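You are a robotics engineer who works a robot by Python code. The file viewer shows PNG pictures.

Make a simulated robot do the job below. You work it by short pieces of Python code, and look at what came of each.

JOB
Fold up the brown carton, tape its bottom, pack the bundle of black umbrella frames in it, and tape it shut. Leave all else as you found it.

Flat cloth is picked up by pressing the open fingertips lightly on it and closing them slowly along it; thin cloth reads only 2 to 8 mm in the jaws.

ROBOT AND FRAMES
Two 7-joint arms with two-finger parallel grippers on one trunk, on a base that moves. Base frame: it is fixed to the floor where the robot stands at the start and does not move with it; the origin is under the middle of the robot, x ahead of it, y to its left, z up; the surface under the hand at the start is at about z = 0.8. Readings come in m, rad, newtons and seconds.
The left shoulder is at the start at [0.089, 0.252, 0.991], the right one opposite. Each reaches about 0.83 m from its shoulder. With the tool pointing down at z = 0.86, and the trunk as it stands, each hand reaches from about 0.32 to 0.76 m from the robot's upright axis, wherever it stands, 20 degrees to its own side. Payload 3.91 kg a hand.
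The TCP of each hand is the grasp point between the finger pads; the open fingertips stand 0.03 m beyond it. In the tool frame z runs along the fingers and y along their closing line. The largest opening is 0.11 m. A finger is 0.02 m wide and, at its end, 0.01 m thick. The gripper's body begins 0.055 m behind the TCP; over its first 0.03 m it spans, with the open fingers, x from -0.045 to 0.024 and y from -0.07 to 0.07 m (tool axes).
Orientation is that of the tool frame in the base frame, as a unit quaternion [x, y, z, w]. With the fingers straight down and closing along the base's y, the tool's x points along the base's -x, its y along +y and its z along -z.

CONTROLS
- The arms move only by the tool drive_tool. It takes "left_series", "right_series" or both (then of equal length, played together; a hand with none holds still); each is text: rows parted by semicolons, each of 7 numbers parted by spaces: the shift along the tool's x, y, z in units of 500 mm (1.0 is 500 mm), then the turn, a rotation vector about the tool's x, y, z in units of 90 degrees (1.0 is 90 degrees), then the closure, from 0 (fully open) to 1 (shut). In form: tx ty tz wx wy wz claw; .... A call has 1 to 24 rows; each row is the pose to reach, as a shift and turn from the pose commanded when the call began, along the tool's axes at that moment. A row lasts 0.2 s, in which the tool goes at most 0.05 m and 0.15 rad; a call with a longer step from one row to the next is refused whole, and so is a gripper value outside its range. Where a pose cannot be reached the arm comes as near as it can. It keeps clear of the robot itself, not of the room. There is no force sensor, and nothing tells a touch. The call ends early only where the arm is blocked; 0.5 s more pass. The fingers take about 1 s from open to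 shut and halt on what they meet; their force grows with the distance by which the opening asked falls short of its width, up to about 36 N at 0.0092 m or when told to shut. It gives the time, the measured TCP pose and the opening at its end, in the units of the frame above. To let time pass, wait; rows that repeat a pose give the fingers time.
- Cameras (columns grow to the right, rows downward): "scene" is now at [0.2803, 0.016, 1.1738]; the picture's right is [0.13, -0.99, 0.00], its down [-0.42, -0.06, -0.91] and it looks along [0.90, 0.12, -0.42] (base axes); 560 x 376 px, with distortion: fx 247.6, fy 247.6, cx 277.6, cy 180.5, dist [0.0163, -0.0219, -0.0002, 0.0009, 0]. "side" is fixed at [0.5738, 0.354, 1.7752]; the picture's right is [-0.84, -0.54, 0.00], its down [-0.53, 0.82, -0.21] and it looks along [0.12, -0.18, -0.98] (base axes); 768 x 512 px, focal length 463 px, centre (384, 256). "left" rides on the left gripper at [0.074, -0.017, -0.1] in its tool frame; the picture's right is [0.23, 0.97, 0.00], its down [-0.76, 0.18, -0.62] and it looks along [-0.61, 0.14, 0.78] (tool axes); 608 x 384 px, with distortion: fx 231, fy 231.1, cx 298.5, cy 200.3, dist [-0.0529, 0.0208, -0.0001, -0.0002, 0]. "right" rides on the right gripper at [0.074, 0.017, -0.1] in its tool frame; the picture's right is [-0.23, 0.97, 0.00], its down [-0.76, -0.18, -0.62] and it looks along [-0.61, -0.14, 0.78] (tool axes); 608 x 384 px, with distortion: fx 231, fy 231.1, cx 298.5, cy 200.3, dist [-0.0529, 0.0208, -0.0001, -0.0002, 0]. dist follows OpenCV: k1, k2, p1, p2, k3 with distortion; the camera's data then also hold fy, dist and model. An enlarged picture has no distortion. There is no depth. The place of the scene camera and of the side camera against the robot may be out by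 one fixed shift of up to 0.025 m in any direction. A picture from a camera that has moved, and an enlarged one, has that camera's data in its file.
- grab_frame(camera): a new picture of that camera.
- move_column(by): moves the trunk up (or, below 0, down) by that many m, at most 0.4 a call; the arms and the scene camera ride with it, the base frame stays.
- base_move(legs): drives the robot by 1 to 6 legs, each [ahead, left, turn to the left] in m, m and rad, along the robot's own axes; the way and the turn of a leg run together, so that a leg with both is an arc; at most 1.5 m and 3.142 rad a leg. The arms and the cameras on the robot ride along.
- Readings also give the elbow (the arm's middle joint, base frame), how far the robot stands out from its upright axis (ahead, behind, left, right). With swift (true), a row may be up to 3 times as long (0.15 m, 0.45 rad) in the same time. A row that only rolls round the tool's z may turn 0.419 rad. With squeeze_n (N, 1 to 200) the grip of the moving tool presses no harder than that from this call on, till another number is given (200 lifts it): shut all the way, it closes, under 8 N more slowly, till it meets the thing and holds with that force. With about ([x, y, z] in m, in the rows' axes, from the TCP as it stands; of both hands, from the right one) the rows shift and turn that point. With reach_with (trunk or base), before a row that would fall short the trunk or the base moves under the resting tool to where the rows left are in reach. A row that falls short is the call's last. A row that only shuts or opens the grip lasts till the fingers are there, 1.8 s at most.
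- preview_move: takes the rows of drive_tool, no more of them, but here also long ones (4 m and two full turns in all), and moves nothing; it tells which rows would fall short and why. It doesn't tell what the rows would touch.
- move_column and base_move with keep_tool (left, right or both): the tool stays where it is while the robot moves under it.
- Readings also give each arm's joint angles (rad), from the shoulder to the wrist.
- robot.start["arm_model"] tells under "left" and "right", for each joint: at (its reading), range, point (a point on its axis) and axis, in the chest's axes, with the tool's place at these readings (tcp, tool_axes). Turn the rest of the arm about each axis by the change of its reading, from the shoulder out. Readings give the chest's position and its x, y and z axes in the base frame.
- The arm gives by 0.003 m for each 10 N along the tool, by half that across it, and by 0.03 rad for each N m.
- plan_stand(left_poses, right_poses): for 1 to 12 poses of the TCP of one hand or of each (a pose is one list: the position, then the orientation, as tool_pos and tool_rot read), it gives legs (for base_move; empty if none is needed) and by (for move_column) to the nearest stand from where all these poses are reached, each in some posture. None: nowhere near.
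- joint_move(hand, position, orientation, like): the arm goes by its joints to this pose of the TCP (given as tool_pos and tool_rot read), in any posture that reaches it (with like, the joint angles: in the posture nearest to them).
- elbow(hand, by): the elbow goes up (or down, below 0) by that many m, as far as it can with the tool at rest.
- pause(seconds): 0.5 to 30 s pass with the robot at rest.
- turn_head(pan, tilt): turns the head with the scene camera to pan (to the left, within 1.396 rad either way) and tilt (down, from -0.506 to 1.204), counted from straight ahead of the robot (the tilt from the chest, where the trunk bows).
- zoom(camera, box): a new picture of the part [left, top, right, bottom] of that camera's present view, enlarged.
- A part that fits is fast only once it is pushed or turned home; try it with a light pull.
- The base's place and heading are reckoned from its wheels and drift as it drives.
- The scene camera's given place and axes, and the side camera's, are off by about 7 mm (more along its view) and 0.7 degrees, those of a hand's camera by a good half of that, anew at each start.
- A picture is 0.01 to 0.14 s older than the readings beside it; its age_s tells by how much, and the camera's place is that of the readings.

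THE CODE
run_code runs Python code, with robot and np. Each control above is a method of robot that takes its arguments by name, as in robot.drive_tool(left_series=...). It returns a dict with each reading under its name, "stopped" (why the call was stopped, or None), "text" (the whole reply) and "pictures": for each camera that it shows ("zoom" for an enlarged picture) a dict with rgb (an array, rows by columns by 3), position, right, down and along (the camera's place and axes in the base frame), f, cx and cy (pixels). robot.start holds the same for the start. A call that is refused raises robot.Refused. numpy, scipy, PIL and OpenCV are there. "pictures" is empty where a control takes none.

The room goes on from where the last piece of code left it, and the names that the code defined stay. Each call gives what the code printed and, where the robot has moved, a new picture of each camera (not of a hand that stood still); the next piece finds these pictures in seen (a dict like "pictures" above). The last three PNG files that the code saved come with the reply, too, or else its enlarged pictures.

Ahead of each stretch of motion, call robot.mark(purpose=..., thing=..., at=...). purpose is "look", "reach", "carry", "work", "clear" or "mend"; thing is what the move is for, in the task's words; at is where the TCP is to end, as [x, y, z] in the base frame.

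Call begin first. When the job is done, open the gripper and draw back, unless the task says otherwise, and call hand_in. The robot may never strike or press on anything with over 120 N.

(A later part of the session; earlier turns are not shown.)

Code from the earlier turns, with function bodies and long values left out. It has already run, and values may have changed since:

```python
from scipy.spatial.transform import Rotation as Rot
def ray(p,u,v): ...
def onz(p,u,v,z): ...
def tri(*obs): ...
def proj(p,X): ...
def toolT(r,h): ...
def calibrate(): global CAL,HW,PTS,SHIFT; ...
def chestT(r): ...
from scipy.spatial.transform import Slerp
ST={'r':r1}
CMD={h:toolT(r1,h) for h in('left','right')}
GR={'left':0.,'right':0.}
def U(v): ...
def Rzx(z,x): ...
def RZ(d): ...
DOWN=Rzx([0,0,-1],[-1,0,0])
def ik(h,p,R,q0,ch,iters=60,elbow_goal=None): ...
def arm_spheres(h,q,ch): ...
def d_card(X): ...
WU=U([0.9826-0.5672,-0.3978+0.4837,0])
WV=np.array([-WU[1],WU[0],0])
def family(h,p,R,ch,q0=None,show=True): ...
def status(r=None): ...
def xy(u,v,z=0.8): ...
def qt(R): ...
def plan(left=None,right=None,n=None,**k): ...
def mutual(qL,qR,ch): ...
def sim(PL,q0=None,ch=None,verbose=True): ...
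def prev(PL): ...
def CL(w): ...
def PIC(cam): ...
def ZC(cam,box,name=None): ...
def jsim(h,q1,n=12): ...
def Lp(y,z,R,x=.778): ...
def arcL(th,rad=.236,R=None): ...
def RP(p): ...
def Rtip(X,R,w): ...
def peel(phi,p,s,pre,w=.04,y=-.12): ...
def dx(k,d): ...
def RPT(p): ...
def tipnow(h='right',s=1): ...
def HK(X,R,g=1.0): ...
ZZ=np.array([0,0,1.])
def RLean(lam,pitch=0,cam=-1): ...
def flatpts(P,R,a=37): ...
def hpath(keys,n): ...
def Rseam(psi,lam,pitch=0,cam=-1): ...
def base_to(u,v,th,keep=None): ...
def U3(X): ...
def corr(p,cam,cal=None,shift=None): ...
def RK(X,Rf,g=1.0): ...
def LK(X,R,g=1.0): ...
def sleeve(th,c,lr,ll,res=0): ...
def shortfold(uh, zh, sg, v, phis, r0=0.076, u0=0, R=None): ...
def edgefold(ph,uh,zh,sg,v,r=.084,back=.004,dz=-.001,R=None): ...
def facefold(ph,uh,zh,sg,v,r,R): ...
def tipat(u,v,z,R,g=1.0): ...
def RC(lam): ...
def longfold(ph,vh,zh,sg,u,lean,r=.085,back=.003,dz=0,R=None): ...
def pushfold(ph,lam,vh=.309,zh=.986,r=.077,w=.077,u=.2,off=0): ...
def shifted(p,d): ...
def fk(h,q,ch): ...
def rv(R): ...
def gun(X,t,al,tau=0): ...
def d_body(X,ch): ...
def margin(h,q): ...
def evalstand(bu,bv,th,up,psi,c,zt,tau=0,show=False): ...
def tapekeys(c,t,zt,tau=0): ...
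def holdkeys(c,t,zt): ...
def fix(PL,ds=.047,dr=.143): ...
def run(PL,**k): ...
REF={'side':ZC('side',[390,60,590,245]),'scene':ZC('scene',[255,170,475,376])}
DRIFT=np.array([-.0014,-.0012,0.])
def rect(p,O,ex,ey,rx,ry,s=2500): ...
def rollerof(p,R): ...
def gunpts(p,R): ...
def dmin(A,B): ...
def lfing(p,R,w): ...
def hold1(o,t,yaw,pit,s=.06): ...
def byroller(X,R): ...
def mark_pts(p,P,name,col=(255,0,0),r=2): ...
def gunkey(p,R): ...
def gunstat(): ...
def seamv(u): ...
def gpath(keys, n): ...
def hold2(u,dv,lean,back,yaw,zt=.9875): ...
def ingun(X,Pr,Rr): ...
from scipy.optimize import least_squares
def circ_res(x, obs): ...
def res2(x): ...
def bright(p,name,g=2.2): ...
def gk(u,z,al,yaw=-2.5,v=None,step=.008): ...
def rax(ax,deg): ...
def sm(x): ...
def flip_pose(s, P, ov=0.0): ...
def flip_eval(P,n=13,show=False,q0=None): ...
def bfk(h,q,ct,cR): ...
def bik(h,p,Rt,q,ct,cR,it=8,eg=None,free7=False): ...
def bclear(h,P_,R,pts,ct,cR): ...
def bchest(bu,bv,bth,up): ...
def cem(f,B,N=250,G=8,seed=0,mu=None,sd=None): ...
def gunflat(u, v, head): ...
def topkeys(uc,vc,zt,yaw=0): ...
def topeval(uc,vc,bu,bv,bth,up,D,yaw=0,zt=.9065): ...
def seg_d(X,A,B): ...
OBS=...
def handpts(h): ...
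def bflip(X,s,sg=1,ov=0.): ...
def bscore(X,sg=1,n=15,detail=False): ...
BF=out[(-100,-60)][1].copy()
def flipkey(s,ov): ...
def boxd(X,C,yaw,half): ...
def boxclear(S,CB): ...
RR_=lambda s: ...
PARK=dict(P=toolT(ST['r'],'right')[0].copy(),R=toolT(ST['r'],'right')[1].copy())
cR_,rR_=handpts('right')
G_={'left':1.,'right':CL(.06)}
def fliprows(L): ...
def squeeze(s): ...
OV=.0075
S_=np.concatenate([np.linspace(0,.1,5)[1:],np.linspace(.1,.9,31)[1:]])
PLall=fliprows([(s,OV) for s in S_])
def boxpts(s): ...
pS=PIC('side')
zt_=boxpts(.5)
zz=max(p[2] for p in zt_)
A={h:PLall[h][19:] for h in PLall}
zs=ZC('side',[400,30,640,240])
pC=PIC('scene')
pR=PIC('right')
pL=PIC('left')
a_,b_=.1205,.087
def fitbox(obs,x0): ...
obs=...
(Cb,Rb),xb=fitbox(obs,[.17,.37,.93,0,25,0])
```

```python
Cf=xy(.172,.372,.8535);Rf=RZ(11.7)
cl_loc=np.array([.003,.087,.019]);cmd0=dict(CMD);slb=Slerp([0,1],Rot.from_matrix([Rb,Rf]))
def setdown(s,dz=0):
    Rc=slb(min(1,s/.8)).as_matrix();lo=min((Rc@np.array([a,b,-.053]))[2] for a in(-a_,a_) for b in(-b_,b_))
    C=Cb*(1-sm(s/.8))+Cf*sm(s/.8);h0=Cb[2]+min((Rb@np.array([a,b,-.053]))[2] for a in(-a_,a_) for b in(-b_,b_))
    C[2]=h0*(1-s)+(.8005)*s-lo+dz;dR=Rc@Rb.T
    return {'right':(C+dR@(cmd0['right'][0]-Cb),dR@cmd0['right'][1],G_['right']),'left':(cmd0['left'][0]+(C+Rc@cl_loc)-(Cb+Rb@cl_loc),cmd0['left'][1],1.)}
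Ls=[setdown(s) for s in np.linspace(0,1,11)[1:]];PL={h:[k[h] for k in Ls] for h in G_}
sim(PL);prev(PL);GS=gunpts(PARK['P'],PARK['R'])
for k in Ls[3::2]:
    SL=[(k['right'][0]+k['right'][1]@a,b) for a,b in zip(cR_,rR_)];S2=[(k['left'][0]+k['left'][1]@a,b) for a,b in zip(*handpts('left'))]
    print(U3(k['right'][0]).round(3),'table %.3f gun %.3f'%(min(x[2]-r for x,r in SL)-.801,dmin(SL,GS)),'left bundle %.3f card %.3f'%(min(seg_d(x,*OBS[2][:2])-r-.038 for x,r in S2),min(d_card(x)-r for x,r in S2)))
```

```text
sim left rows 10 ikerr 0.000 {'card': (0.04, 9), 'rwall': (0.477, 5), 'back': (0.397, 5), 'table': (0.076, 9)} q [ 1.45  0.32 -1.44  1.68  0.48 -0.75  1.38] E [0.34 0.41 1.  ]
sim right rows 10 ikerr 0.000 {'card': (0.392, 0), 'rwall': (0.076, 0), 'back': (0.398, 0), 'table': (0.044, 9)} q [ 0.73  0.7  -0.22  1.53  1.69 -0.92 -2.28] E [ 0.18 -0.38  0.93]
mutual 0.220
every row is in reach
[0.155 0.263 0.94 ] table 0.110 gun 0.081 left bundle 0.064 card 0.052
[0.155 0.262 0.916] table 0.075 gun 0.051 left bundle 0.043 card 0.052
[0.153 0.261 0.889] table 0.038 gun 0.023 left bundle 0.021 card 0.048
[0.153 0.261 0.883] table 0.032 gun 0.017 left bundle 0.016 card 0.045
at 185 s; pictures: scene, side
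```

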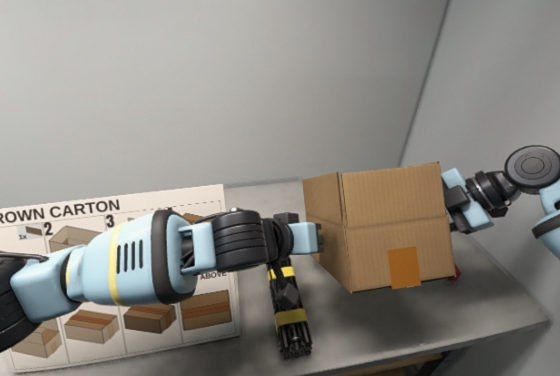

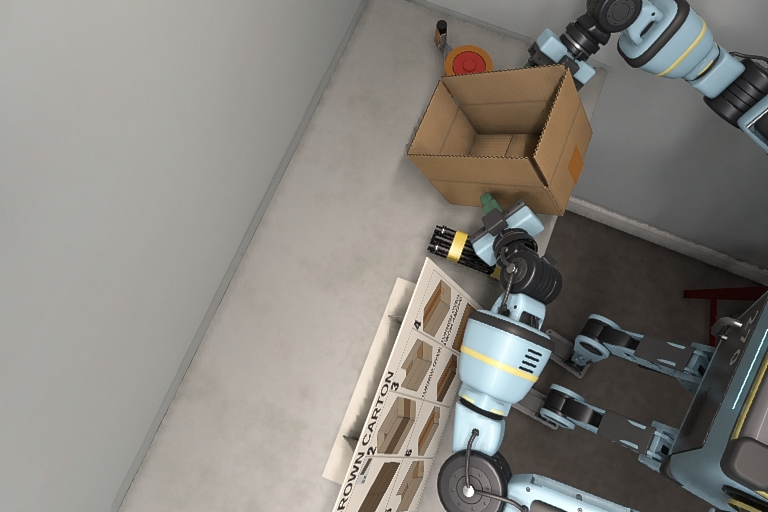

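```python
robot.mark(purpose='carry',thing='brown carton (set it upright)',at=[float(x) for x in PL['right'][-1][0]])
run(PL)
bp=[Cf+Rf@np.array([a,b,c]) for a in(-.121,.121) for b in(-.087,.087) for c in(.05,-.053,.135)]
mark_pts(ZC('scene',[270,170,470,350]),bp,'a.png');mark_pts(ZC('side',[410,60,620,250]),bp,'b.png')
```

```text
t 187.7 stopped None base [0.0098, 0.078, 0.015] chest [0.0479, 0.0772, 1.1744]
left [0.5549 0.0106 0.8803] err mm [ 1.3  4.1 -1.8] rot [0.008 0.001 0.003] w 0.0 E [0.3401, 0.4147, 1.0018] q [1.445, 0.332, -1.436, 1.688, 0.478, -0.766, 1.374] {'card': 0.04, 'rwall': 0.48, 'back': 0.398, 'table': 0.075}
right [ 0.5956 -0.2157  0.8852] err mm [ 1.7 -3.9  2.5] rot [-0.     0.001 -0.012] w 0.0602 E [0.1797, -0.3805, 0.9293] q [0.733, 0.703, -0.211, 1.538, 1.674, -0.923, -2.271] {'card': 0.398, 'rwall': 0.082, 'back': 0.441, 'table': 0.046}
at 188 s; pictures: scene, right, left, side, a.png, b.png
```

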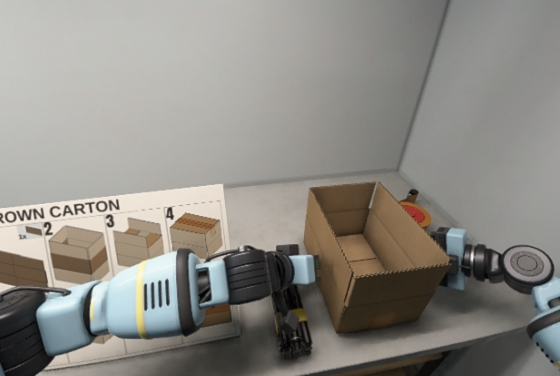

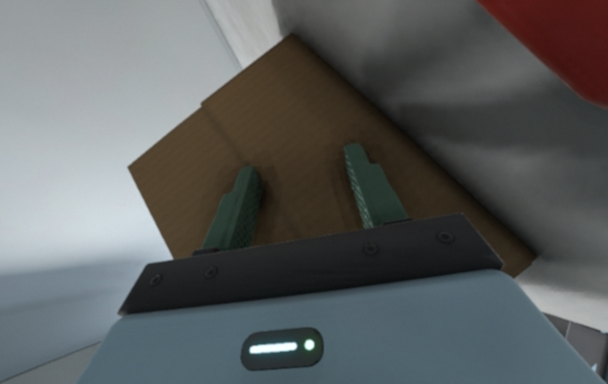

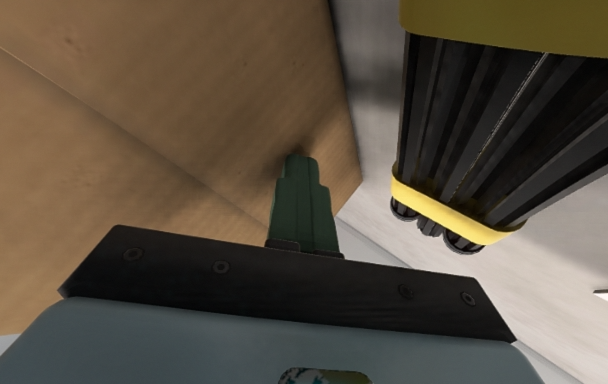

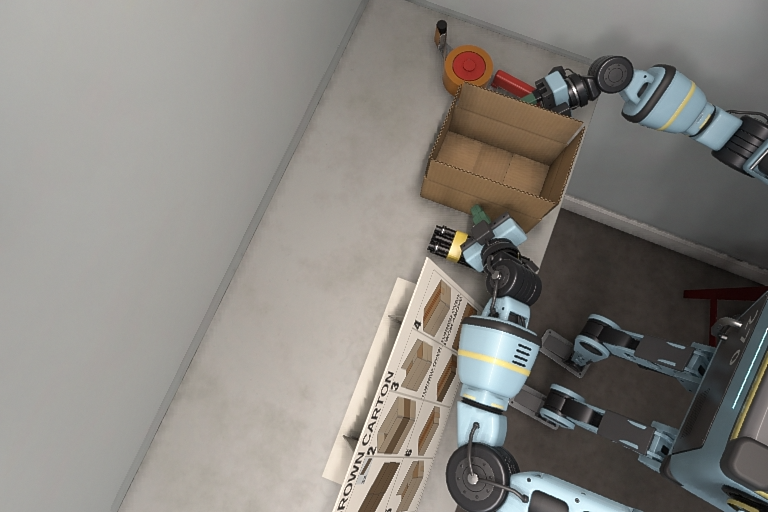

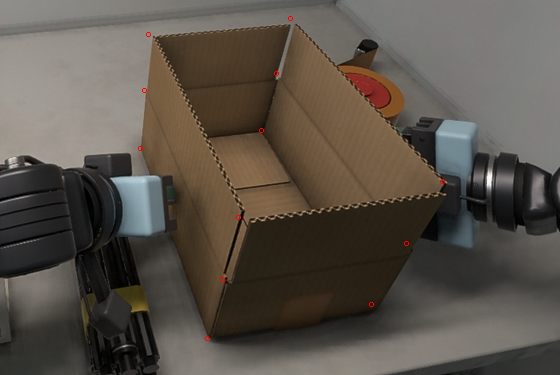

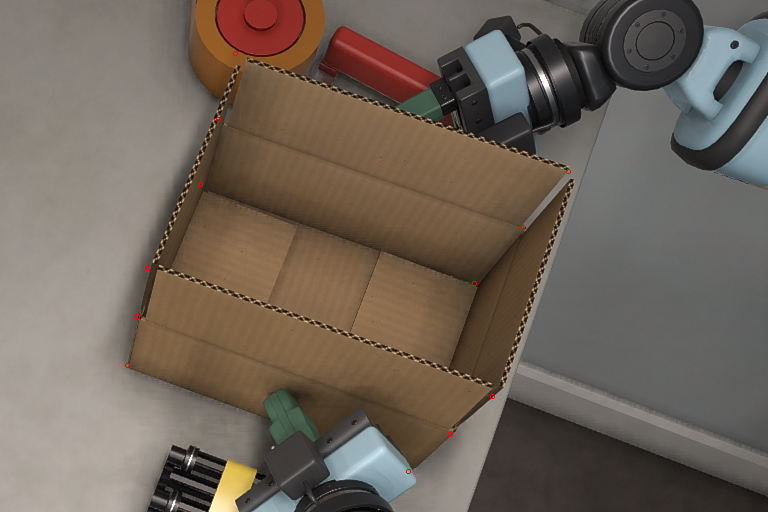

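```python
def RCL(lam): l=np.radians(lam);return Rzx(-np.sin(l)*WV-np.cos(l)*ZZ,WV)   # closing along the seam, camera left, wrist to the left
RD=RZ(11.7)@DOWN
CB=(xy(.172,.372,.895),0.,np.array([.123,.088,.094]))
def handall(h,k):
    c,r=handpts(h);return [(k[0]+k[1]@a,b) for a,b in zip(c,r)]+[(k[0]+k[1]@np.array([x,y*(.01+.055*(1-k[2])),z]),0) for x in(-.01,.01) for y in(-1,1) for z in(.03,-.01)]
def report(PL,obs=True,every=1):
    GS=gunpts(PARK['P'],PARK['R']);ch=chestT(ST['r']);q={h:np.array(ST['r'][h+'_joint angles']) for h in('left','right')};W={}
    n=len(next(iter(PL.values())))
    for i in range(n):
        K={h:PL[h][i] if h in PL else (*CMD[h],GR[h]) for h in q};S={h:handall(h,K[h]) for h in q};m={}
        for h in PL:
            q[h]=ik(h,K[h][0],K[h][1],q[h],ch,20)[0];A=arm_spheres(h,q[h],ch)
            m[h,'box']=boxclear(S[h],CB);m[h,'armbox']=boxclear(A[:12],CB);m[h,'gun']=dmin(S[h],GS);m[h,'bundle']=min(seg_d(x,*OBS[2][:2])-r-.038 for x,r in S[h]);m[h,'card']=min(d_card(x)-r for x,r in S[h]+A);m[h,'body']=min(d_body(x,ch)-r for x,r in S[h]+A[4:])
        m['hands']=dmin(S['left'],S['right']);m['arms']=mutual(q['left'],q['right'],ch)
        for k,v in m.items():
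            if v<W.get(k,(9,))[0]:W[k]=(round(float(v),3),i)
    print({k:v for k,v in W.items() if v[0]<.06})
P0,R0=CMD['right'];slr=Slerp([0,1],Rot.from_matrix([R0,RD]));L0,RL0=CMD['left'];sll=Slerp([0,1],Rot.from_matrix([RL0,RCL(10)]))
Rw=[(P0-.014*WV+[0,0,.004],R0,None,.007),(xy(.13,.225,.95),slr(.12).as_matrix(),None),(xy(.06,.25,1.06),slr(.5).as_matrix(),None),(xy(.0,.555,1.075),RD,CL(.09))]
Lw=[(L0+.012*WV+[0,0,.004],RL0,1,.007),(xy(.10,.515,.96),RL0,1),(xy(.01,.62,1.06),sll(.45).as_matrix(),.7),(xy(-.045,.80,1.11),RCL(10),CL(.1))]
PL=plan(left=Lw,right=Rw,smooth=1.);q=sim(PL);prev(PL);report(PL)
```

```text
sim left rows 19 ikerr 0.000 {'card': (0.04, 0), 'rwall': (0.482, 0), 'back': (0.398, 0), 'table': (0.077, 0)} q [ 2.15  1.03 -1.17  2.51  2.04 -1.64  0.17] E [0.25 0.6  1.21]
sim right rows 19 ikerr 0.000 {'card': (0.204, 18), 'rwall': (0.036, 8), 'back': (0.441, 0), 'table': (0.046, 0)} q [ 1.85  0.28 -1.12  2.    1.63 -2.    1.52] E [ 0.4  -0.23  1.14]
mutual 0.133
every row is in reach
{('left', 'box'): (0.0, 0), ('left', 'bundle'): (0.02, 0), ('left', 'card'): (0.038, 3), ('left', 'body'): (0.029, 18), ('right', 'box'): (0.003, 0), ('right', 'gun'): (0.021, 0)}
at 188 s; pictures: scene, side
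```

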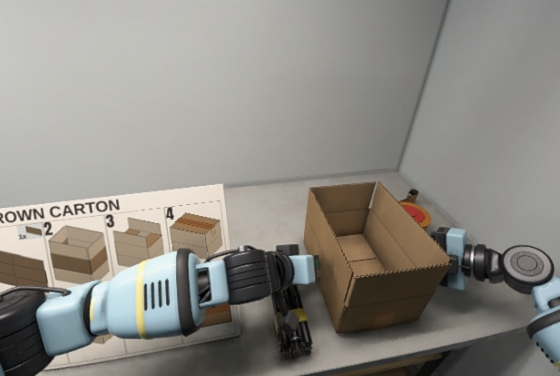

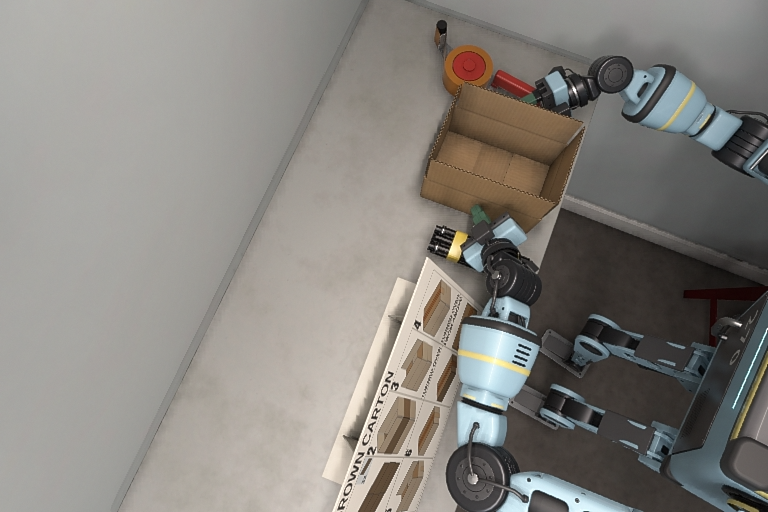

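```python
Lw[-1]=(xy(0.,.80,1.13),RCL(10),CL(.1));Rw[-1]=(xy(.0,.565,1.06),RD,CL(.09))
PL=plan(left=Lw,right=Rw,smooth=1.);q=sim(PL);prev(PL)
bc={h:[round(boxclear(handall(h,k),CB),3) for k in PL[h]] for h in PL};print(bc)
assert min(bc['left'][2:])>.008 and min(bc['right'][2:])>.008
robot.mark(purpose='clear',thing='brown carton',at=[float(x) for x in PL['right'][-1][0]])
ok=run(PL)
zs=ZC('side',[410,60,620,300],'a.png');REF['side2']=zs
```

```text
sim left rows 19 ikerr 0.000 {'card': (0.04, 0), 'rwall': (0.482, 0), 'back': (0.398, 0), 'table': (0.077, 0)} q [ 2.16  1.   -1.18  2.34  2.02 -1.7   0.04] E [0.26 0.6  1.21]
sim right rows 19 ikerr 0.000 {'card': (0.195, 18), 'rwall': (0.036, 8), 'back': (0.441, 0), 'table': (0.046, 0)} q [ 1.81  0.25 -1.13  2.    1.58 -2.    1.53] E [ 0.4  -0.23  1.12]
mutual 0.117
every row is in reach
{'left': [np.float64(0.0), np.float64(0.004), np.float64(0.01), np.float64(0.017), np.float64(0.025), np.float64(0.036), np.float64(0.049), np.float64(0.065), np.float64(0.083), np.float64(0.105), np.float64(0.131), np.float64(0.157), np.float64(0.184), np.float64(0.211), np.float64(0.24), np.float64(0.269), np.float64(0.297), np.float64(0.321), np.float64(0.344)], 'right': [np.float64(0.003), np.float64(0.011), np.float64(0.019), np.float64(0.025), np.float64(0.025), np.float64(0.02), np.float64(0.015), np.float64(0.009), np.float64(0.009), np.float64(0.019), np.float64(0.026), np.float64(0.032), np.float64(0.037), np.float64(0.041), np.float64(0.044), np.float64(0.047), np.float64(0.047), np.float64(0.052), np.float64(0.076)]}
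t 192.6 stopped None base [0.0098, 0.078, 0.015] chest [0.048, 0.077, 1.1743]
left [0.3362 0.2869 1.1272] err mm [ 1.6  1.8 -2.8] rot [ 0.001 -0.002 -0.002] w 0.1 E [0.2592, 0.596, 1.208] q [2.135, 1.007, -1.166, 2.344, 2.005, -1.709, 0.037] {'card': 0.203, 'rwall': 0.739, 'back': 0.517, 'table': 0.342}
right [0.3807 0.054  1.0586] err mm [-1.5 -1.  -1.4] rot [0.002 0.    0.002] w 0.0898 E [0.3939, -0.2519, 1.199] q [2.073, 0.333, -1.4, 2.009, 1.735, -1.714, 1.506] {'card': 0.195, 'rwall': 0.201, 'back': 0.508, 'table': 0.311}
at 193 s; pictures: scene, right, left, side, a.png
```

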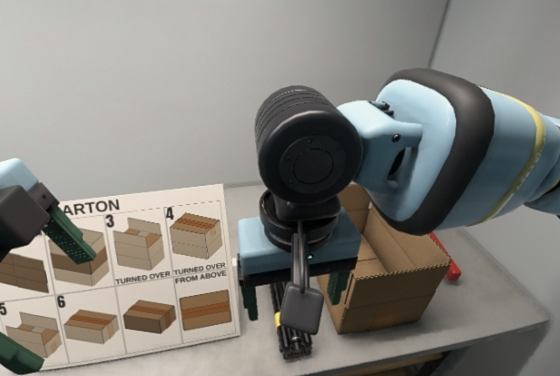

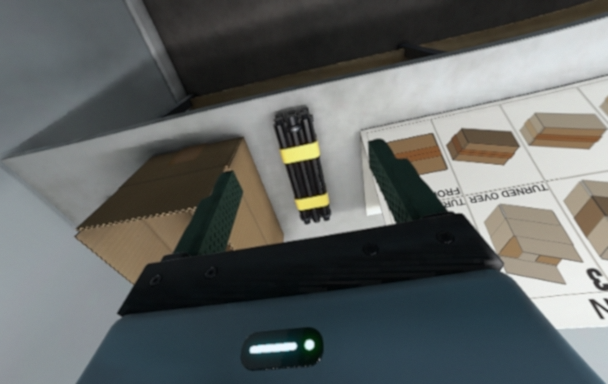

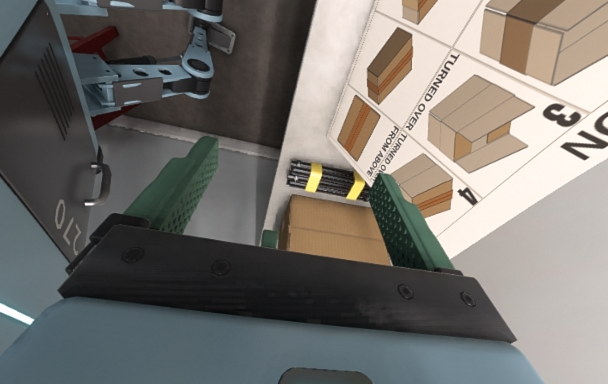

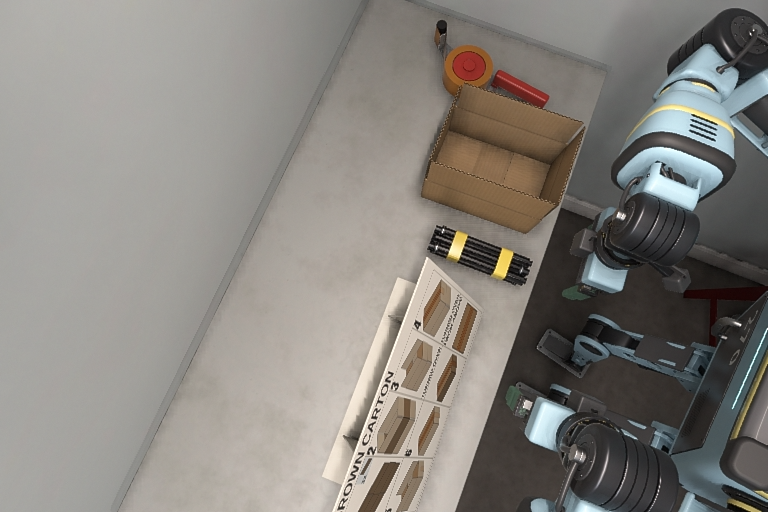

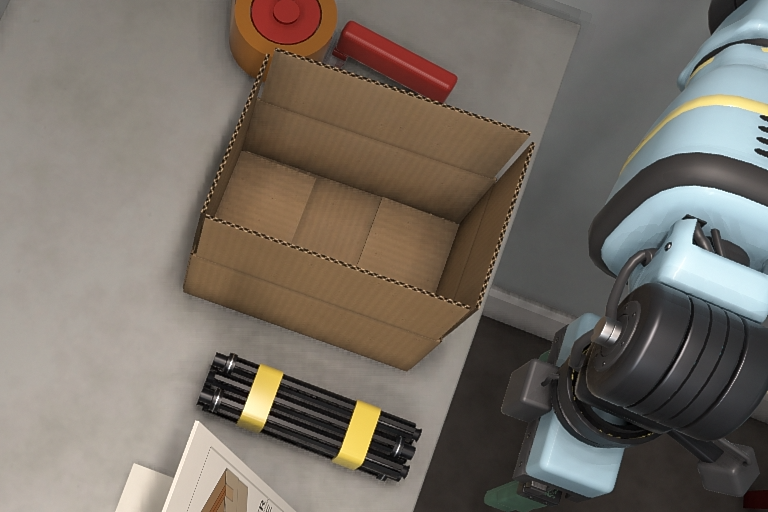

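```python
zb=ZC('side',[420,215,545,295],'b.png');zk=ZC('side',[410,70,600,245],'c.png')
robot.mark(purpose='reach',thing='bundle of black umbrella frames',at=[float(x) for x in xy(.125,.543,1.06)])
r=base_to(-.235,.641,0.86)
zr=ZC('right',[60,0,460,260],'a.png')
```

```text
base uv [-0.2315  0.6382]
t 194.4 stopped None base [0.1407, 0.0798, 0.02] chest [0.1778, 0.0807, 1.1748]
left [0.466  0.2891 1.1274] err mm [0. 0. 0.] rot [0. 0. 0.] w 0.1 E [0.3866, 0.6032, 1.209] q [2.135, 1.007, -1.166, 2.344, 2.005, -1.709, 0.037] {'card': 0.123, 'rwall': 0.715, 'back': 0.389, 'table': 0.322}
right [0.5113 0.0568 1.0585] err mm [0. 0. 0.] rot [0. 0. 0.] w 0.0898 E [0.5248, -0.2478, 1.2004] q [2.073, 0.333, -1.4, 2.011, 1.735, -1.714, 1.504] {'card': 0.099, 'rwall': 0.178, 'back': 0.381, 'table': 0.312}
at 194 s; pictures: scene, right, left, side, b.png, c.png, a.png
```

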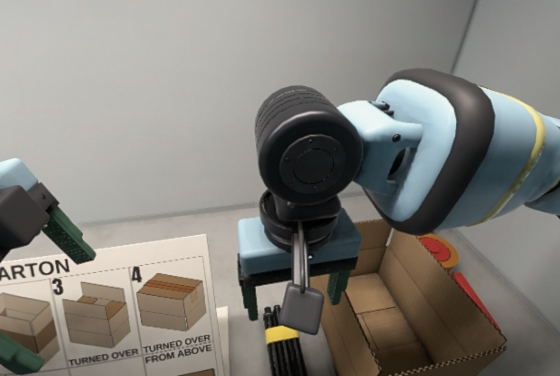

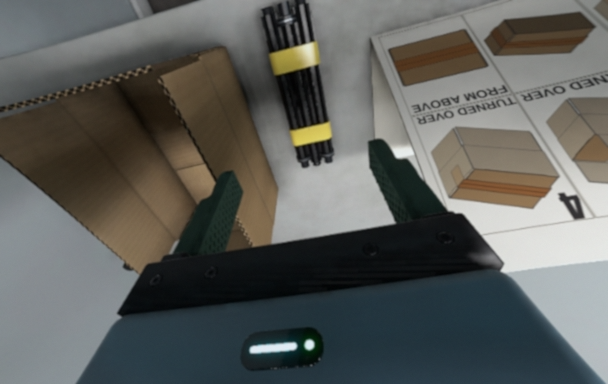

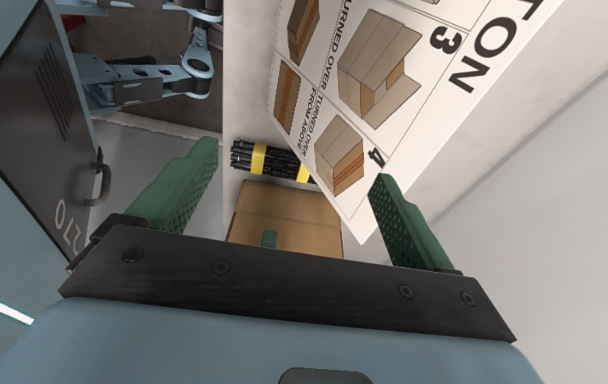

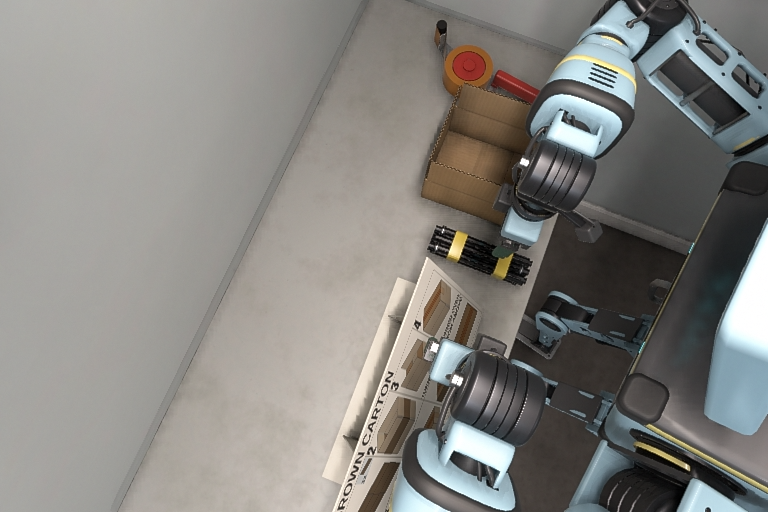

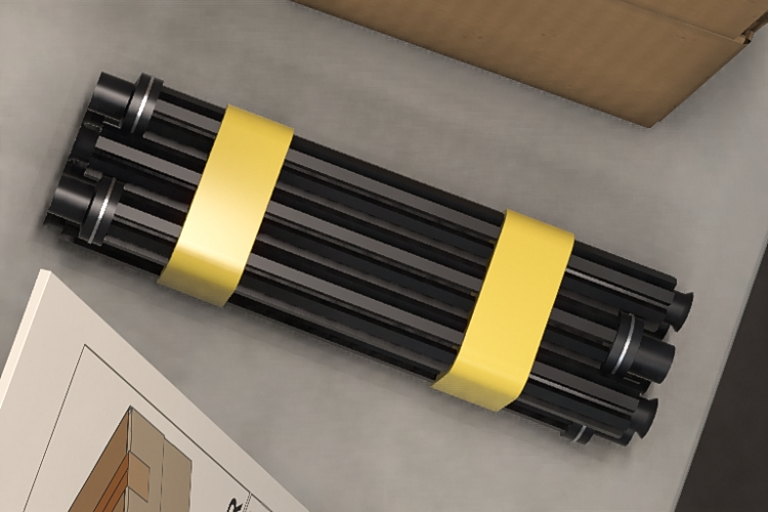

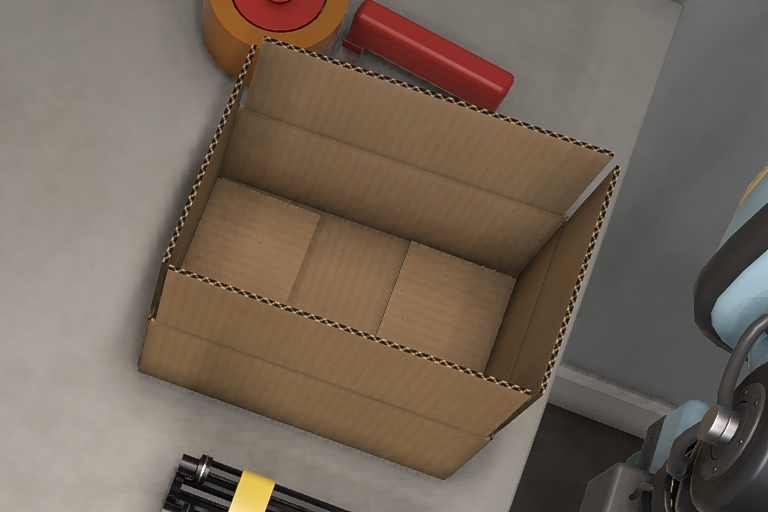

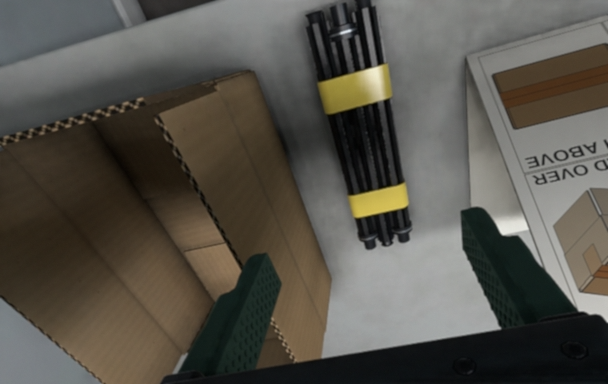

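```python
for nm,a,b,z in[('bot NL',(444,479),(252,71),.8015),('bot FL',(139,369),(331,278),.8015),('hinge NL',(492,438),(216,86),.9035),('L flap near tip',(530,392),(157,117),.989),('near flap L tip',(541,393),(143,101),.985)]:
    X,e=tri((zk,*a),(zr,*b));print(nm,'side',U3(onz(zk,*a,z)),'right',U3(onz(zr,*b,z)),'tri',U3(X),e)
for nm,a,z in[('L far tip',(170,266),.989),('R far tip',(265,38),.989),('R near tip',(612,155),.989),('far fl R',(254,46),.985),('far fl L',(166,262),.985),('near fl R',(618,167),.985),('floor FR',(220,177),.807),('floor NR',(515,276),.807),('hinge FL',(151,318),.9035),('hinge R in',(567,217),.9035),('hinge R in far',(245,108),.9035)]: print(nm,U3(onz(zk,*a,z)))
for nm,a,z in[('far R',(94,89),.836),('far L',(56,189),.836),('near R',(687,312),.836),('near M',(668,365),.836),('near L',(651,419),.836),('band far R',(261,114),.846),('band near R',(540,220),.846)]: print(nm,U3(onz(zb,*a,z)))
for nm,a,z in[('far R',(368,246),.836),('far L',(404,238),.836),('near R',(315,13),.836),('near M',(341,5),.836),('band near R',(321,97),.835),('band near L',(390,82),.835),('band far R',(351,207),.835),('band far L',(408,195),.835)]: print('right cam',nm,U3(onz(zr,*a,z)))
pC=PIC('scene');pL=PIC('left');print(proj(pC,PTS['cardtr']+DRIFT),proj(pL,PTS['cardtr']+DRIFT))
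```

```text
bot NL side [0.0492 0.4555 0.8015] right [0.0512 0.4533 0.8015] tri [0.0506 0.456  0.8064] [0.0014, 0.0014]
bot FL side [0.2891 0.4594 0.8015] right [0.291  0.4581 0.8015] tri [0.289  0.4596 0.804 ] [0.0008, 0.0008]
hinge NL side [0.0476 0.4545 0.9035] right [0.0527 0.4549 0.9035] tri [0.0523 0.4635 0.9254] [0.0002, 0.0002]
L flap near tip side [0.0533 0.4538 0.989 ] right [0.0563 0.454  0.989 ] tri [0.0557 0.4588 0.9983] [0.0006, 0.0006]
near flap L tip side [0.046  0.4501 0.985 ] right [0.0489 0.4493 0.985 ] tri [0.0488 0.4555 0.9959] [0.0003, 0.0003]
L far tip [0.2842 0.4584 0.989 ]
R far tip [0.2831 0.2882 0.989 ]
R near tip [0.0524 0.2844 0.989 ]
far fl R [0.288  0.2935 0.985 ]
far fl L [0.2877 0.455  0.985 ]
near fl R [0.0456 0.2883 0.985 ]
floor FR [0.2866 0.2916 0.807 ]
floor NR [0.0501 0.2851 0.807 ]
hinge FL [0.2885 0.4597 0.9035]
hinge R in [0.0482 0.283  0.9035]
hinge R in far [0.2831 0.2877 0.9035]
far R [0.2347 0.5265 0.836 ]
far L [0.2343 0.5642 0.836 ]
near R [0.0235 0.5251 0.836 ]
near M [0.0238 0.5447 0.836 ]
near L [0.0233 0.5641 0.836 ]
band far R [0.1795 0.5169 0.846 ]
band near R [0.0808 0.5167 0.846 ]
right cam far R [0.2348 0.5212 0.836 ]
right cam far L [0.234  0.5628 0.836 ]
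right cam near R [0.028  0.5255 0.836 ]
right cam near M [0.0281 0.546  0.836 ]
right cam band near R [0.082  0.5131 0.835 ]
right cam band near L [0.0849 0.5734 0.835 ]
right cam band far R [0.1853 0.5137 0.835 ]
right cam band far L [0.1861 0.5743 0.835 ]
[[204.8167 236.1784]] [[356.1002 241.9569]]
at 194 s; pictures: none, as the robot has not moved
```

```python
DRIFT=DRIFT+.002*WU-.001*WV
CB=(xy(.171,.370,.895),.95,np.array([.123,.088,.094]))
pb=xy(.131,.5437,.835);Rb_=RZ(11.9)@DOWN
PL=plan(right=[(pb+[0,0,.12],Rb_,CL(.09)),(pb+[0,0,.02],Rb_,CL(.088)),(pb,Rb_,CL(.085),.012)])
sim(PL);prev(PL);report(PL)
PL['right']+=[(pb,Rb_,1.)]
robot.mark(purpose='reach',thing='bundle of black umbrella frames',at=[float(x) for x in pb])
run(PL)
```

```text
sim right rows 7 ikerr 0.000 {'card': (0.033, 4), 'rwall': (0.177, 0), 'back': (0.376, 2), 'table': (0.088, 6)} q [ 1.72  0.32 -1.74  1.92  1.25 -1.43  1.45] E [ 0.51 -0.24  1.08]
mutual 0.123
every row is in reach
{('right', 'box'): (0.014, 6), ('right', 'armbox'): (-0.019, 6), ('right', 'bundle'): (0.015, 5), ('right', 'card'): (0.033, 5)}
t 197.3 stopped None base [0.1409, 0.0798, 0.02] chest [0.1777, 0.0809, 1.1751]
left [0.466  0.2893 1.1271] err mm [ 0.   0.2 -0.3] rot [0. 0. 0.] w 0.1 E [0.3866, 0.6032, 1.209] q [2.133, 1.007, -1.166, 2.346, 2.005, -1.707, 0.037] {'card': 0.123, 'rwall': 0.715, 'back': 0.39, 'table': 0.322}
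right [0.5154 0.0624 0.8373] err mm [0.6 1.7 2.3] rot [ 0.005 -0.006 -0.001] w 0.0605 E [0.5138, -0.2437, 1.0797] q [1.724, 0.318, -1.735, 1.927, 1.244, -1.428, 1.459] {'card': 0.031, 'rwall': 0.185, 'back': 0.376, 'table': 0.09}
at 197 s; pictures: scene, right, side
```

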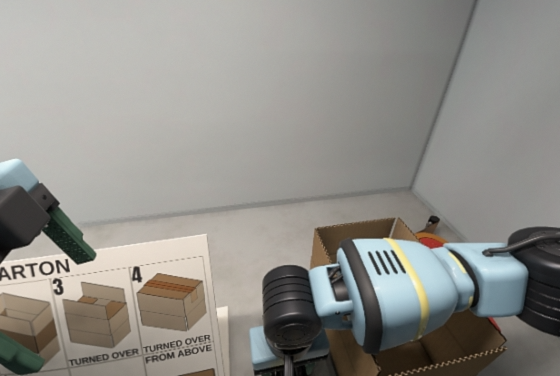

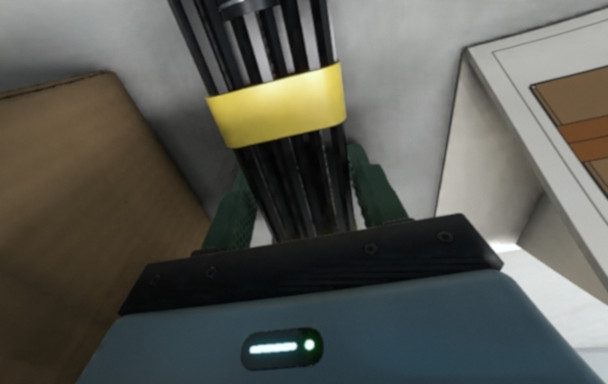

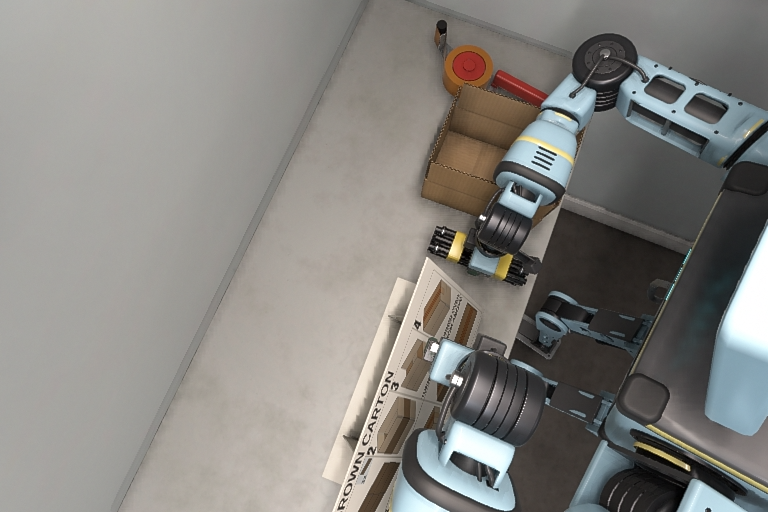

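```python
z2=ZC('side',[410,70,600,245],'a.png');ZC('scene',[300,200,520,376],'b.png')
pp=xy(.171,.370,.8425);Rp=RZ(12.6)@DOWN
PL=plan(right=[(pb+[0,0,.03],Rb_,1,.02),(pb+[0,0,.225],Rb_,1),(pp+[0,0,.218],Rp,1),(pp+[0,0,.16],Rp,1,.03)],smooth=.8)
PL2=plan(right=[(pp+[0,0,.02],Rp,1,.03),(pp,Rp,1,.008)],start=PL['right'][-1])
PLa={'right':PL['right']+PL2['right']};sim(PLa);prev(PLa);report(PLa)
for k in PL['right']: print(U3(k[0]).round(3),end=' ')
ch=chestT(ST['r'])
for f in family('right',pp,Rp,ch,show=False): print(f[0].round(2),U3(f[3]).round(3),round(boxclear(arm_spheres('right',f[0],ch)[:12],CB),3))
```

```text
sim right rows 21 ikerr 0.000 {'card': (0.033, 0), 'rwall': (0.061, 12), 'back': (0.336, 11), 'table': (0.095, 20)} q [ 1.68  0.75 -1.6   1.91  1.28 -1.42  0.98] E [ 0.45 -0.37  1.09]
mutual 0.120
every row is in reach
{('right', 'box'): (-0.046, 19), ('right', 'armbox'): (-0.011, 20), ('right', 'bundle'): (-0.024, 0), ('right', 'card'): (0.033, 2)}
[0.131 0.544 0.856] [0.131 0.544 0.885] [0.131 0.544 0.923] [0.131 0.544 0.962] [0.131 0.544 1.001] [0.132 0.542 1.039] [0.136 0.522 1.058] [0.144 0.486 1.06 ] [0.153 0.448 1.06 ] [0.162 0.41  1.06 ] [0.169 0.38  1.054] [0.171 0.37  1.032] [0.171 0.37  1.002] [ 0.98  0.47 -0.67  1.91  0.77 -2.01  0.63] [-0.071  0.213  0.922] -0.07
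[ 0.98  0.47 -0.67  1.91  0.77 -2.01  0.63] [-0.071  0.213  0.922] -0.07
[ 1.2   0.65 -0.99  1.91  1.01 -1.79  0.81] [-0.052  0.163  0.981] -0.049
[ 1.71  0.75 -1.65  1.91  1.29 -1.4   0.99] [-0.015  0.131  1.094] -0.009
[ 2.19  0.59 -2.27  1.91  1.54 -0.97  1.06] [0.025 0.162 1.208] 0.01
[ 2.39  0.4  -2.57  1.91  1.74 -0.69  1.03] [0.046 0.211 1.266] 0.019
at 197 s; pictures: scene, side, a.png, b.png
```

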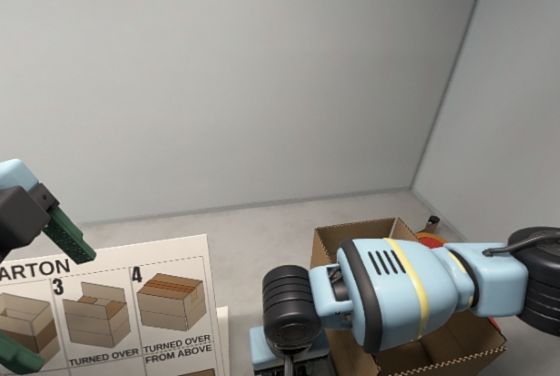

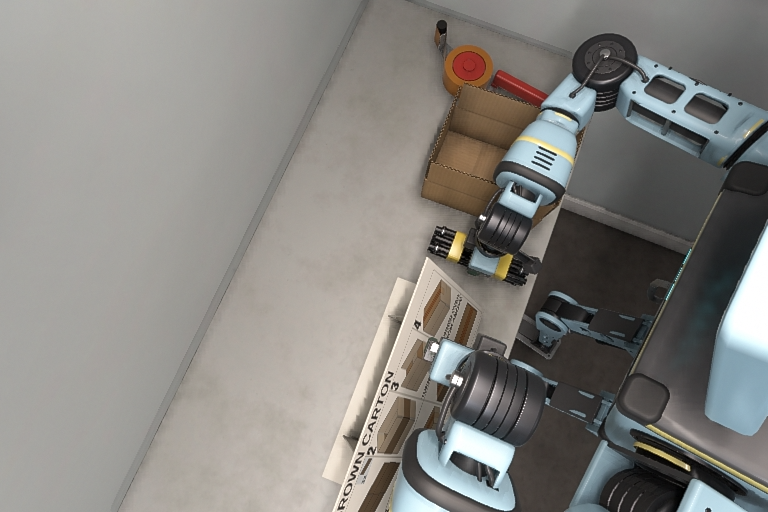

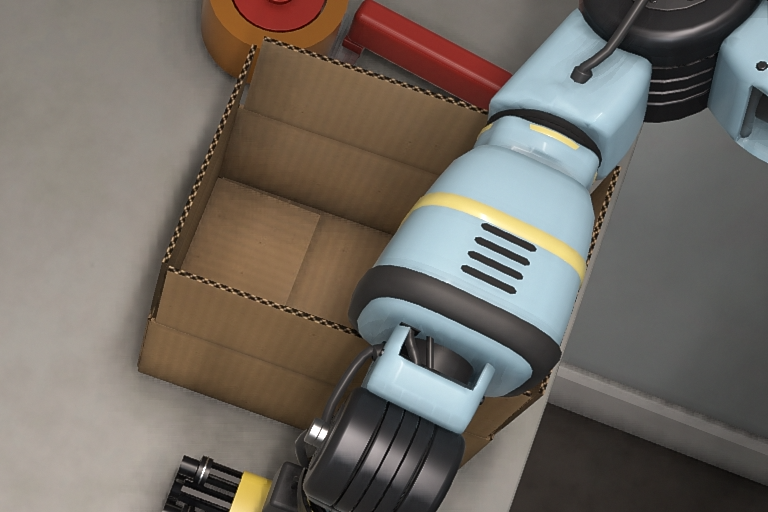

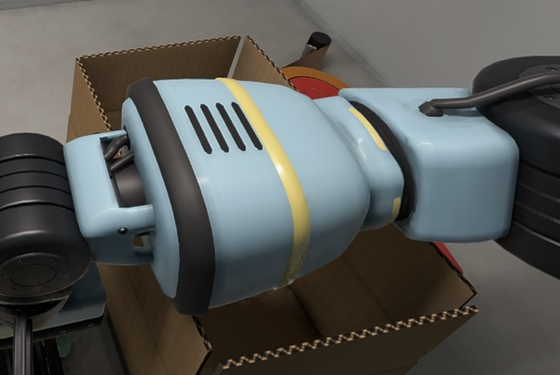

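```python
ZC('left',[200,140,380,270],'a.png');
ch=chestT(ST['r']);P_,R_,pts,ax=fk('right',ST['r']['right_joint angles'],ch);print([U3(p).round(3) for p in pts[3:]],ax[3:].round(2))
pC=ZC('scene',[300,200,520,376]);mark_pts(pC,[pts[3]*(1-t)+pts[5]*t for t in np.linspace(0,1,11)],'b.png')
for px in[(208,312),(141,79),(285,292),(224,78)]:
    o_,d_=ray(pC,*px);d_=U(d_);a=U(pts[5]-pts[3]);n=U(np.cross(a,d_));print('radius',round(abs((o_-pts[3])@n),3),n.round(2))
```

```text
[array([0.068, 0.247, 1.079]), array([0.107, 0.339, 1.056]), array([0.13 , 0.545, 1.027]), array([0.13 , 0.545, 0.972])] [[ 0.3   0.16  0.94]
 [-0.09  0.99 -0.14]
 [ 1.    0.1   0.01]
 [ 0.01  0.01 -1.  ]]
radius 0.055 [-0.93 -0.06 -0.35]
radius 0.071 [-0.74 -0.11 -0.66]
radius 0.048 [-0.93 -0.06 -0.37]
radius 0.066 [-0.75 -0.11 -0.65]
at 197 s; pictures: a.png, b.png
```

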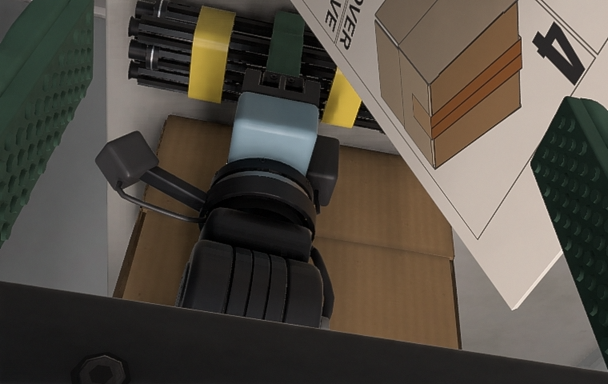

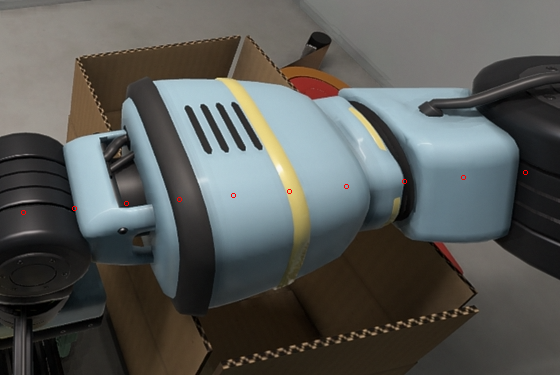

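```python
PL=plan(right=[(pb+[0,0,.03],Rb_,1,.02),(pb+[0,0,.225],Rb_,1),(pp+[0,0,.218],Rp,1),(pp+[0,0,.19],Rp,1,.03)],smooth=.8)
robot.mark(purpose='carry',thing='bundle of black umbrella frames',at=[float(x) for x in pp])
run(PL);zs=ZC('side',[400,40,620,245],'a.png');zc=ZC('scene',[290,170,540,376],'b.png');zr=ZC('right',[100,0,500,260],'c.png')
```

```text
t 200.2 stopped None base [0.1409, 0.0798, 0.02] chest [0.1779, 0.0807, 1.1755]
left [0.4671 0.2886 1.1257] err mm [ 1.1 -0.5 -1.7] rot [0. 0. 0.] w 0.1 E [0.386, 0.6035, 1.2097] q [2.133, 1.007, -1.168, 2.346, 2.004, -1.707, 0.037] {'card': 0.124, 'rwall': 0.715, 'back': 0.389, 'table': 0.322}
right [ 0.5899 -0.1015  1.0327] err mm [ 0.7 -0.2  0.2] rot [ 0.002  0.002 -0.001] w 0.0605 E [0.4614, -0.3758, 1.1699] q [1.972, 0.766, -1.384, 1.984, 1.639, -1.737, 1.021] {'card': 0.212, 'rwall': 0.064, 'back': 0.334, 'table': 0.285}
at 200 s; pictures: scene, right, side, a.png, b.png, c.png
```

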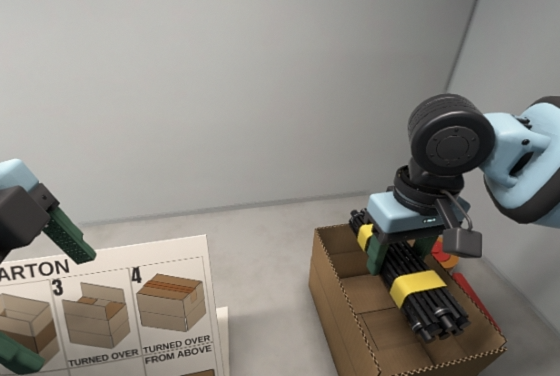

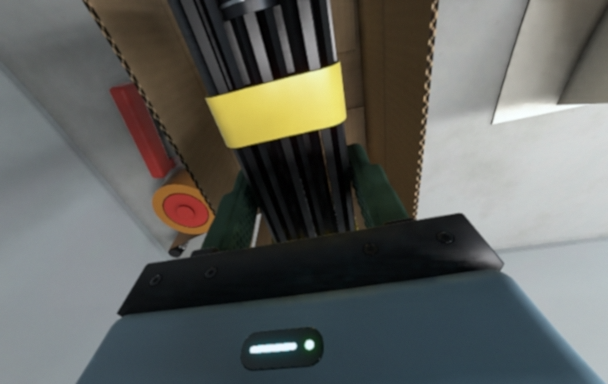

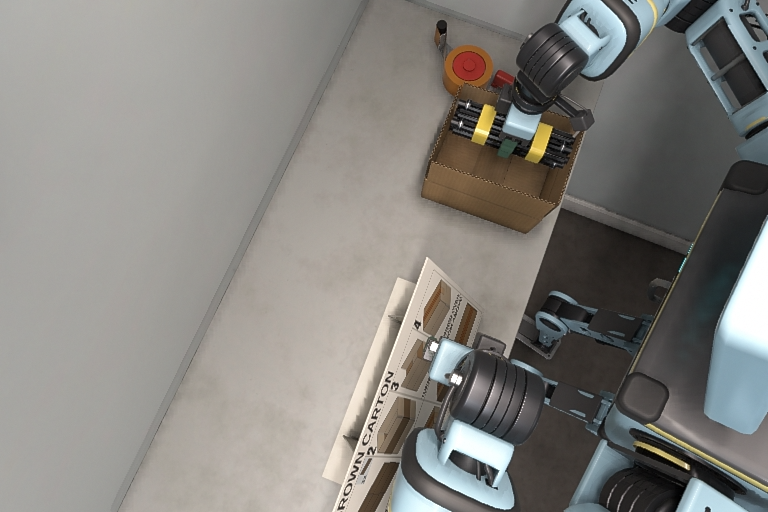

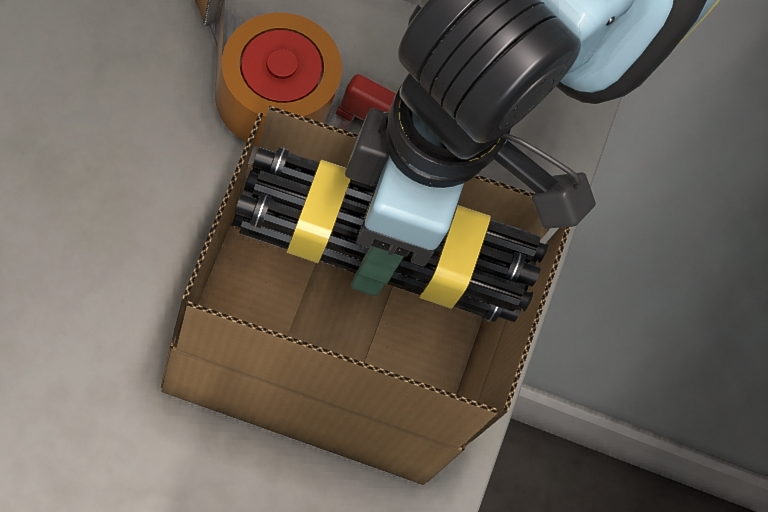

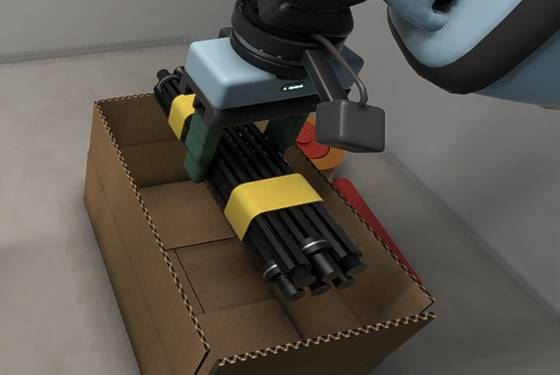

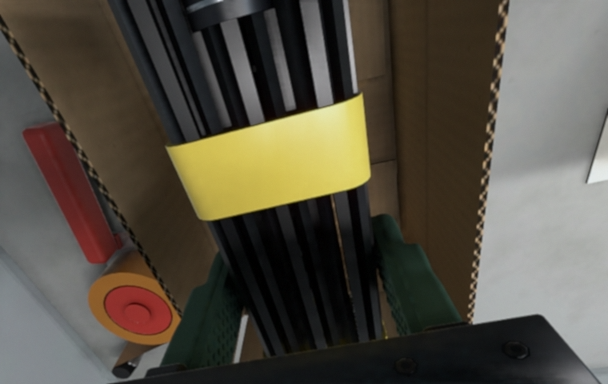

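```python
for nm,a in[('far R',(256,156)),('far L',(238,205)),('near R',(544,253)),('near L',(528,301))]: print(nm,U3(onz(zs,*a,1.032)-.002*WU*0))
for nm,a in[('far fl',(261,114)),('far fl',(186,299)),('near fl',(568,229)),('near fl',(509,409))]: print(nm,U3(onz(zs,*a,.985)))
PL2=plan(right=[(pp+[0,0,.02],Rp,1,.03),(pp,Rp,1,.008)]);ch=chestT(ST['r'])
E0=np.array(ST['r']['right_elbow'])
for de in(0,.06,.1):
    q0=ik('right',*CMD['right'],ST['r']['right_joint angles'],ch,60,E0+[0,0,de*1.3])[0] if de else np.array(ST['r']['right_joint angles'])
    q=sim(PL2,q0={'right':q0},verbose=False)['right'];print(de,fk('right',q0,ch)[2][3].round(3),q.round(2),U3(fk('right',q,ch)[2][3]).round(3),round(boxclear(arm_spheres('right',q,ch)[:12],CB),3))
```

```text
far R [0.2783 0.3559 1.032 ]
far L [0.2771 0.3962 1.032 ]
near R [0.0685 0.3516 1.032 ]
near L [0.0683 0.3899 1.032 ]
far fl [0.2897 0.2922 0.985 ]
far fl [0.2892 0.4541 0.985 ]
near fl [0.0472 0.2971 0.985 ]
near fl [0.046  0.4472 0.985 ]
0 [ 0.463 -0.377  1.17 ] [ 1.66  0.75 -1.58  1.91  1.27 -1.43  0.98] [-0.018  0.132  1.084] -0.012
0.06 [ 0.452 -0.377  1.24 ] [ 1.96  0.71 -1.97  1.91  1.41 -1.19  1.04] [0.005 0.138 1.15 ] 0.001
0.1 [ 0.444 -0.367  1.284] [ 2.14  0.63 -2.2   1.91  1.51 -1.03  1.06] [0.02  0.154 1.193] 0.008
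at 200 s; pictures: none, as the robot has not moved
```

```python
robot.mark(purpose='carry',thing='bundle of black umbrella frames',at=[float(x) for x in pp])
r=robot.elbow(hand='right',by=.08);ST['r']=r;status()
pp=xy(.1685,.370,.8425)
PL2=plan(right=[(pp+[0,0,.16],Rp,1,.025),(pp+[0,0,.02],Rp,1,.032),(pp,Rp,1,.008)])
run(PL2);zs=ZC('side',[400,40,620,245],'a.png');zc=ZC('scene',[290,170,540,376],'b.png')
```

```text
t 201.5 stopped None base [0.1409, 0.0798, 0.02] chest [0.1787, 0.0803, 1.1783]
left [0.4671 0.2885 1.1268] err mm [ 1.1 -0.6 -0.6] rot [ 0.003  0.003 -0.   ] w 0.1 E [0.385, 0.6043, 1.2103] q [2.121, 1.011, -1.175, 2.347, 1.995, -1.7, 0.031] {'card': 0.123, 'rwall': 0.715, 'back': 0.387, 'table': 0.325}
right [ 0.5906 -0.1009  1.032 ] err mm [ 1.4  0.4 -0.5] rot [ 0.002  0.004 -0.001] w 0.0605 E [0.4511, -0.3738, 1.2483] q [2.306, 0.757, -1.812, 1.983, 1.787, -1.466, 0.983] {'card': 0.212, 'rwall': 0.067, 'back': 0.333, 'table': 0.285}
t 203.6 stopped None base [0.1409, 0.0798, 0.02] chest [0.1778, 0.08, 1.1759]
left [0.4667 0.2888 1.1273] err mm [ 0.7 -0.3 -0.1] rot [0. 0. 0.] w 0.1 E [0.3843, 0.6013, 1.2064] q [2.129, 1.009, -1.169, 2.346, 2.002, -1.705, 0.035] {'card': 0.124, 'rwall': 0.715, 'back': 0.389, 'table': 0.323}
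right [ 0.5868 -0.1014  0.8456] err mm [0.1 0.4 3.1] rot [ 0.004 -0.004 -0.003] w 0.0605 E [0.475, -0.3609, 1.1603] q [1.998, 0.702, -2.009, 1.927, 1.422, -1.161, 1.051] {'card': 0.208, 'rwall': 0.076, 'back': 0.338, 'table': 0.097}
at 204 s; pictures: scene, right, side, a.png, b.png
```

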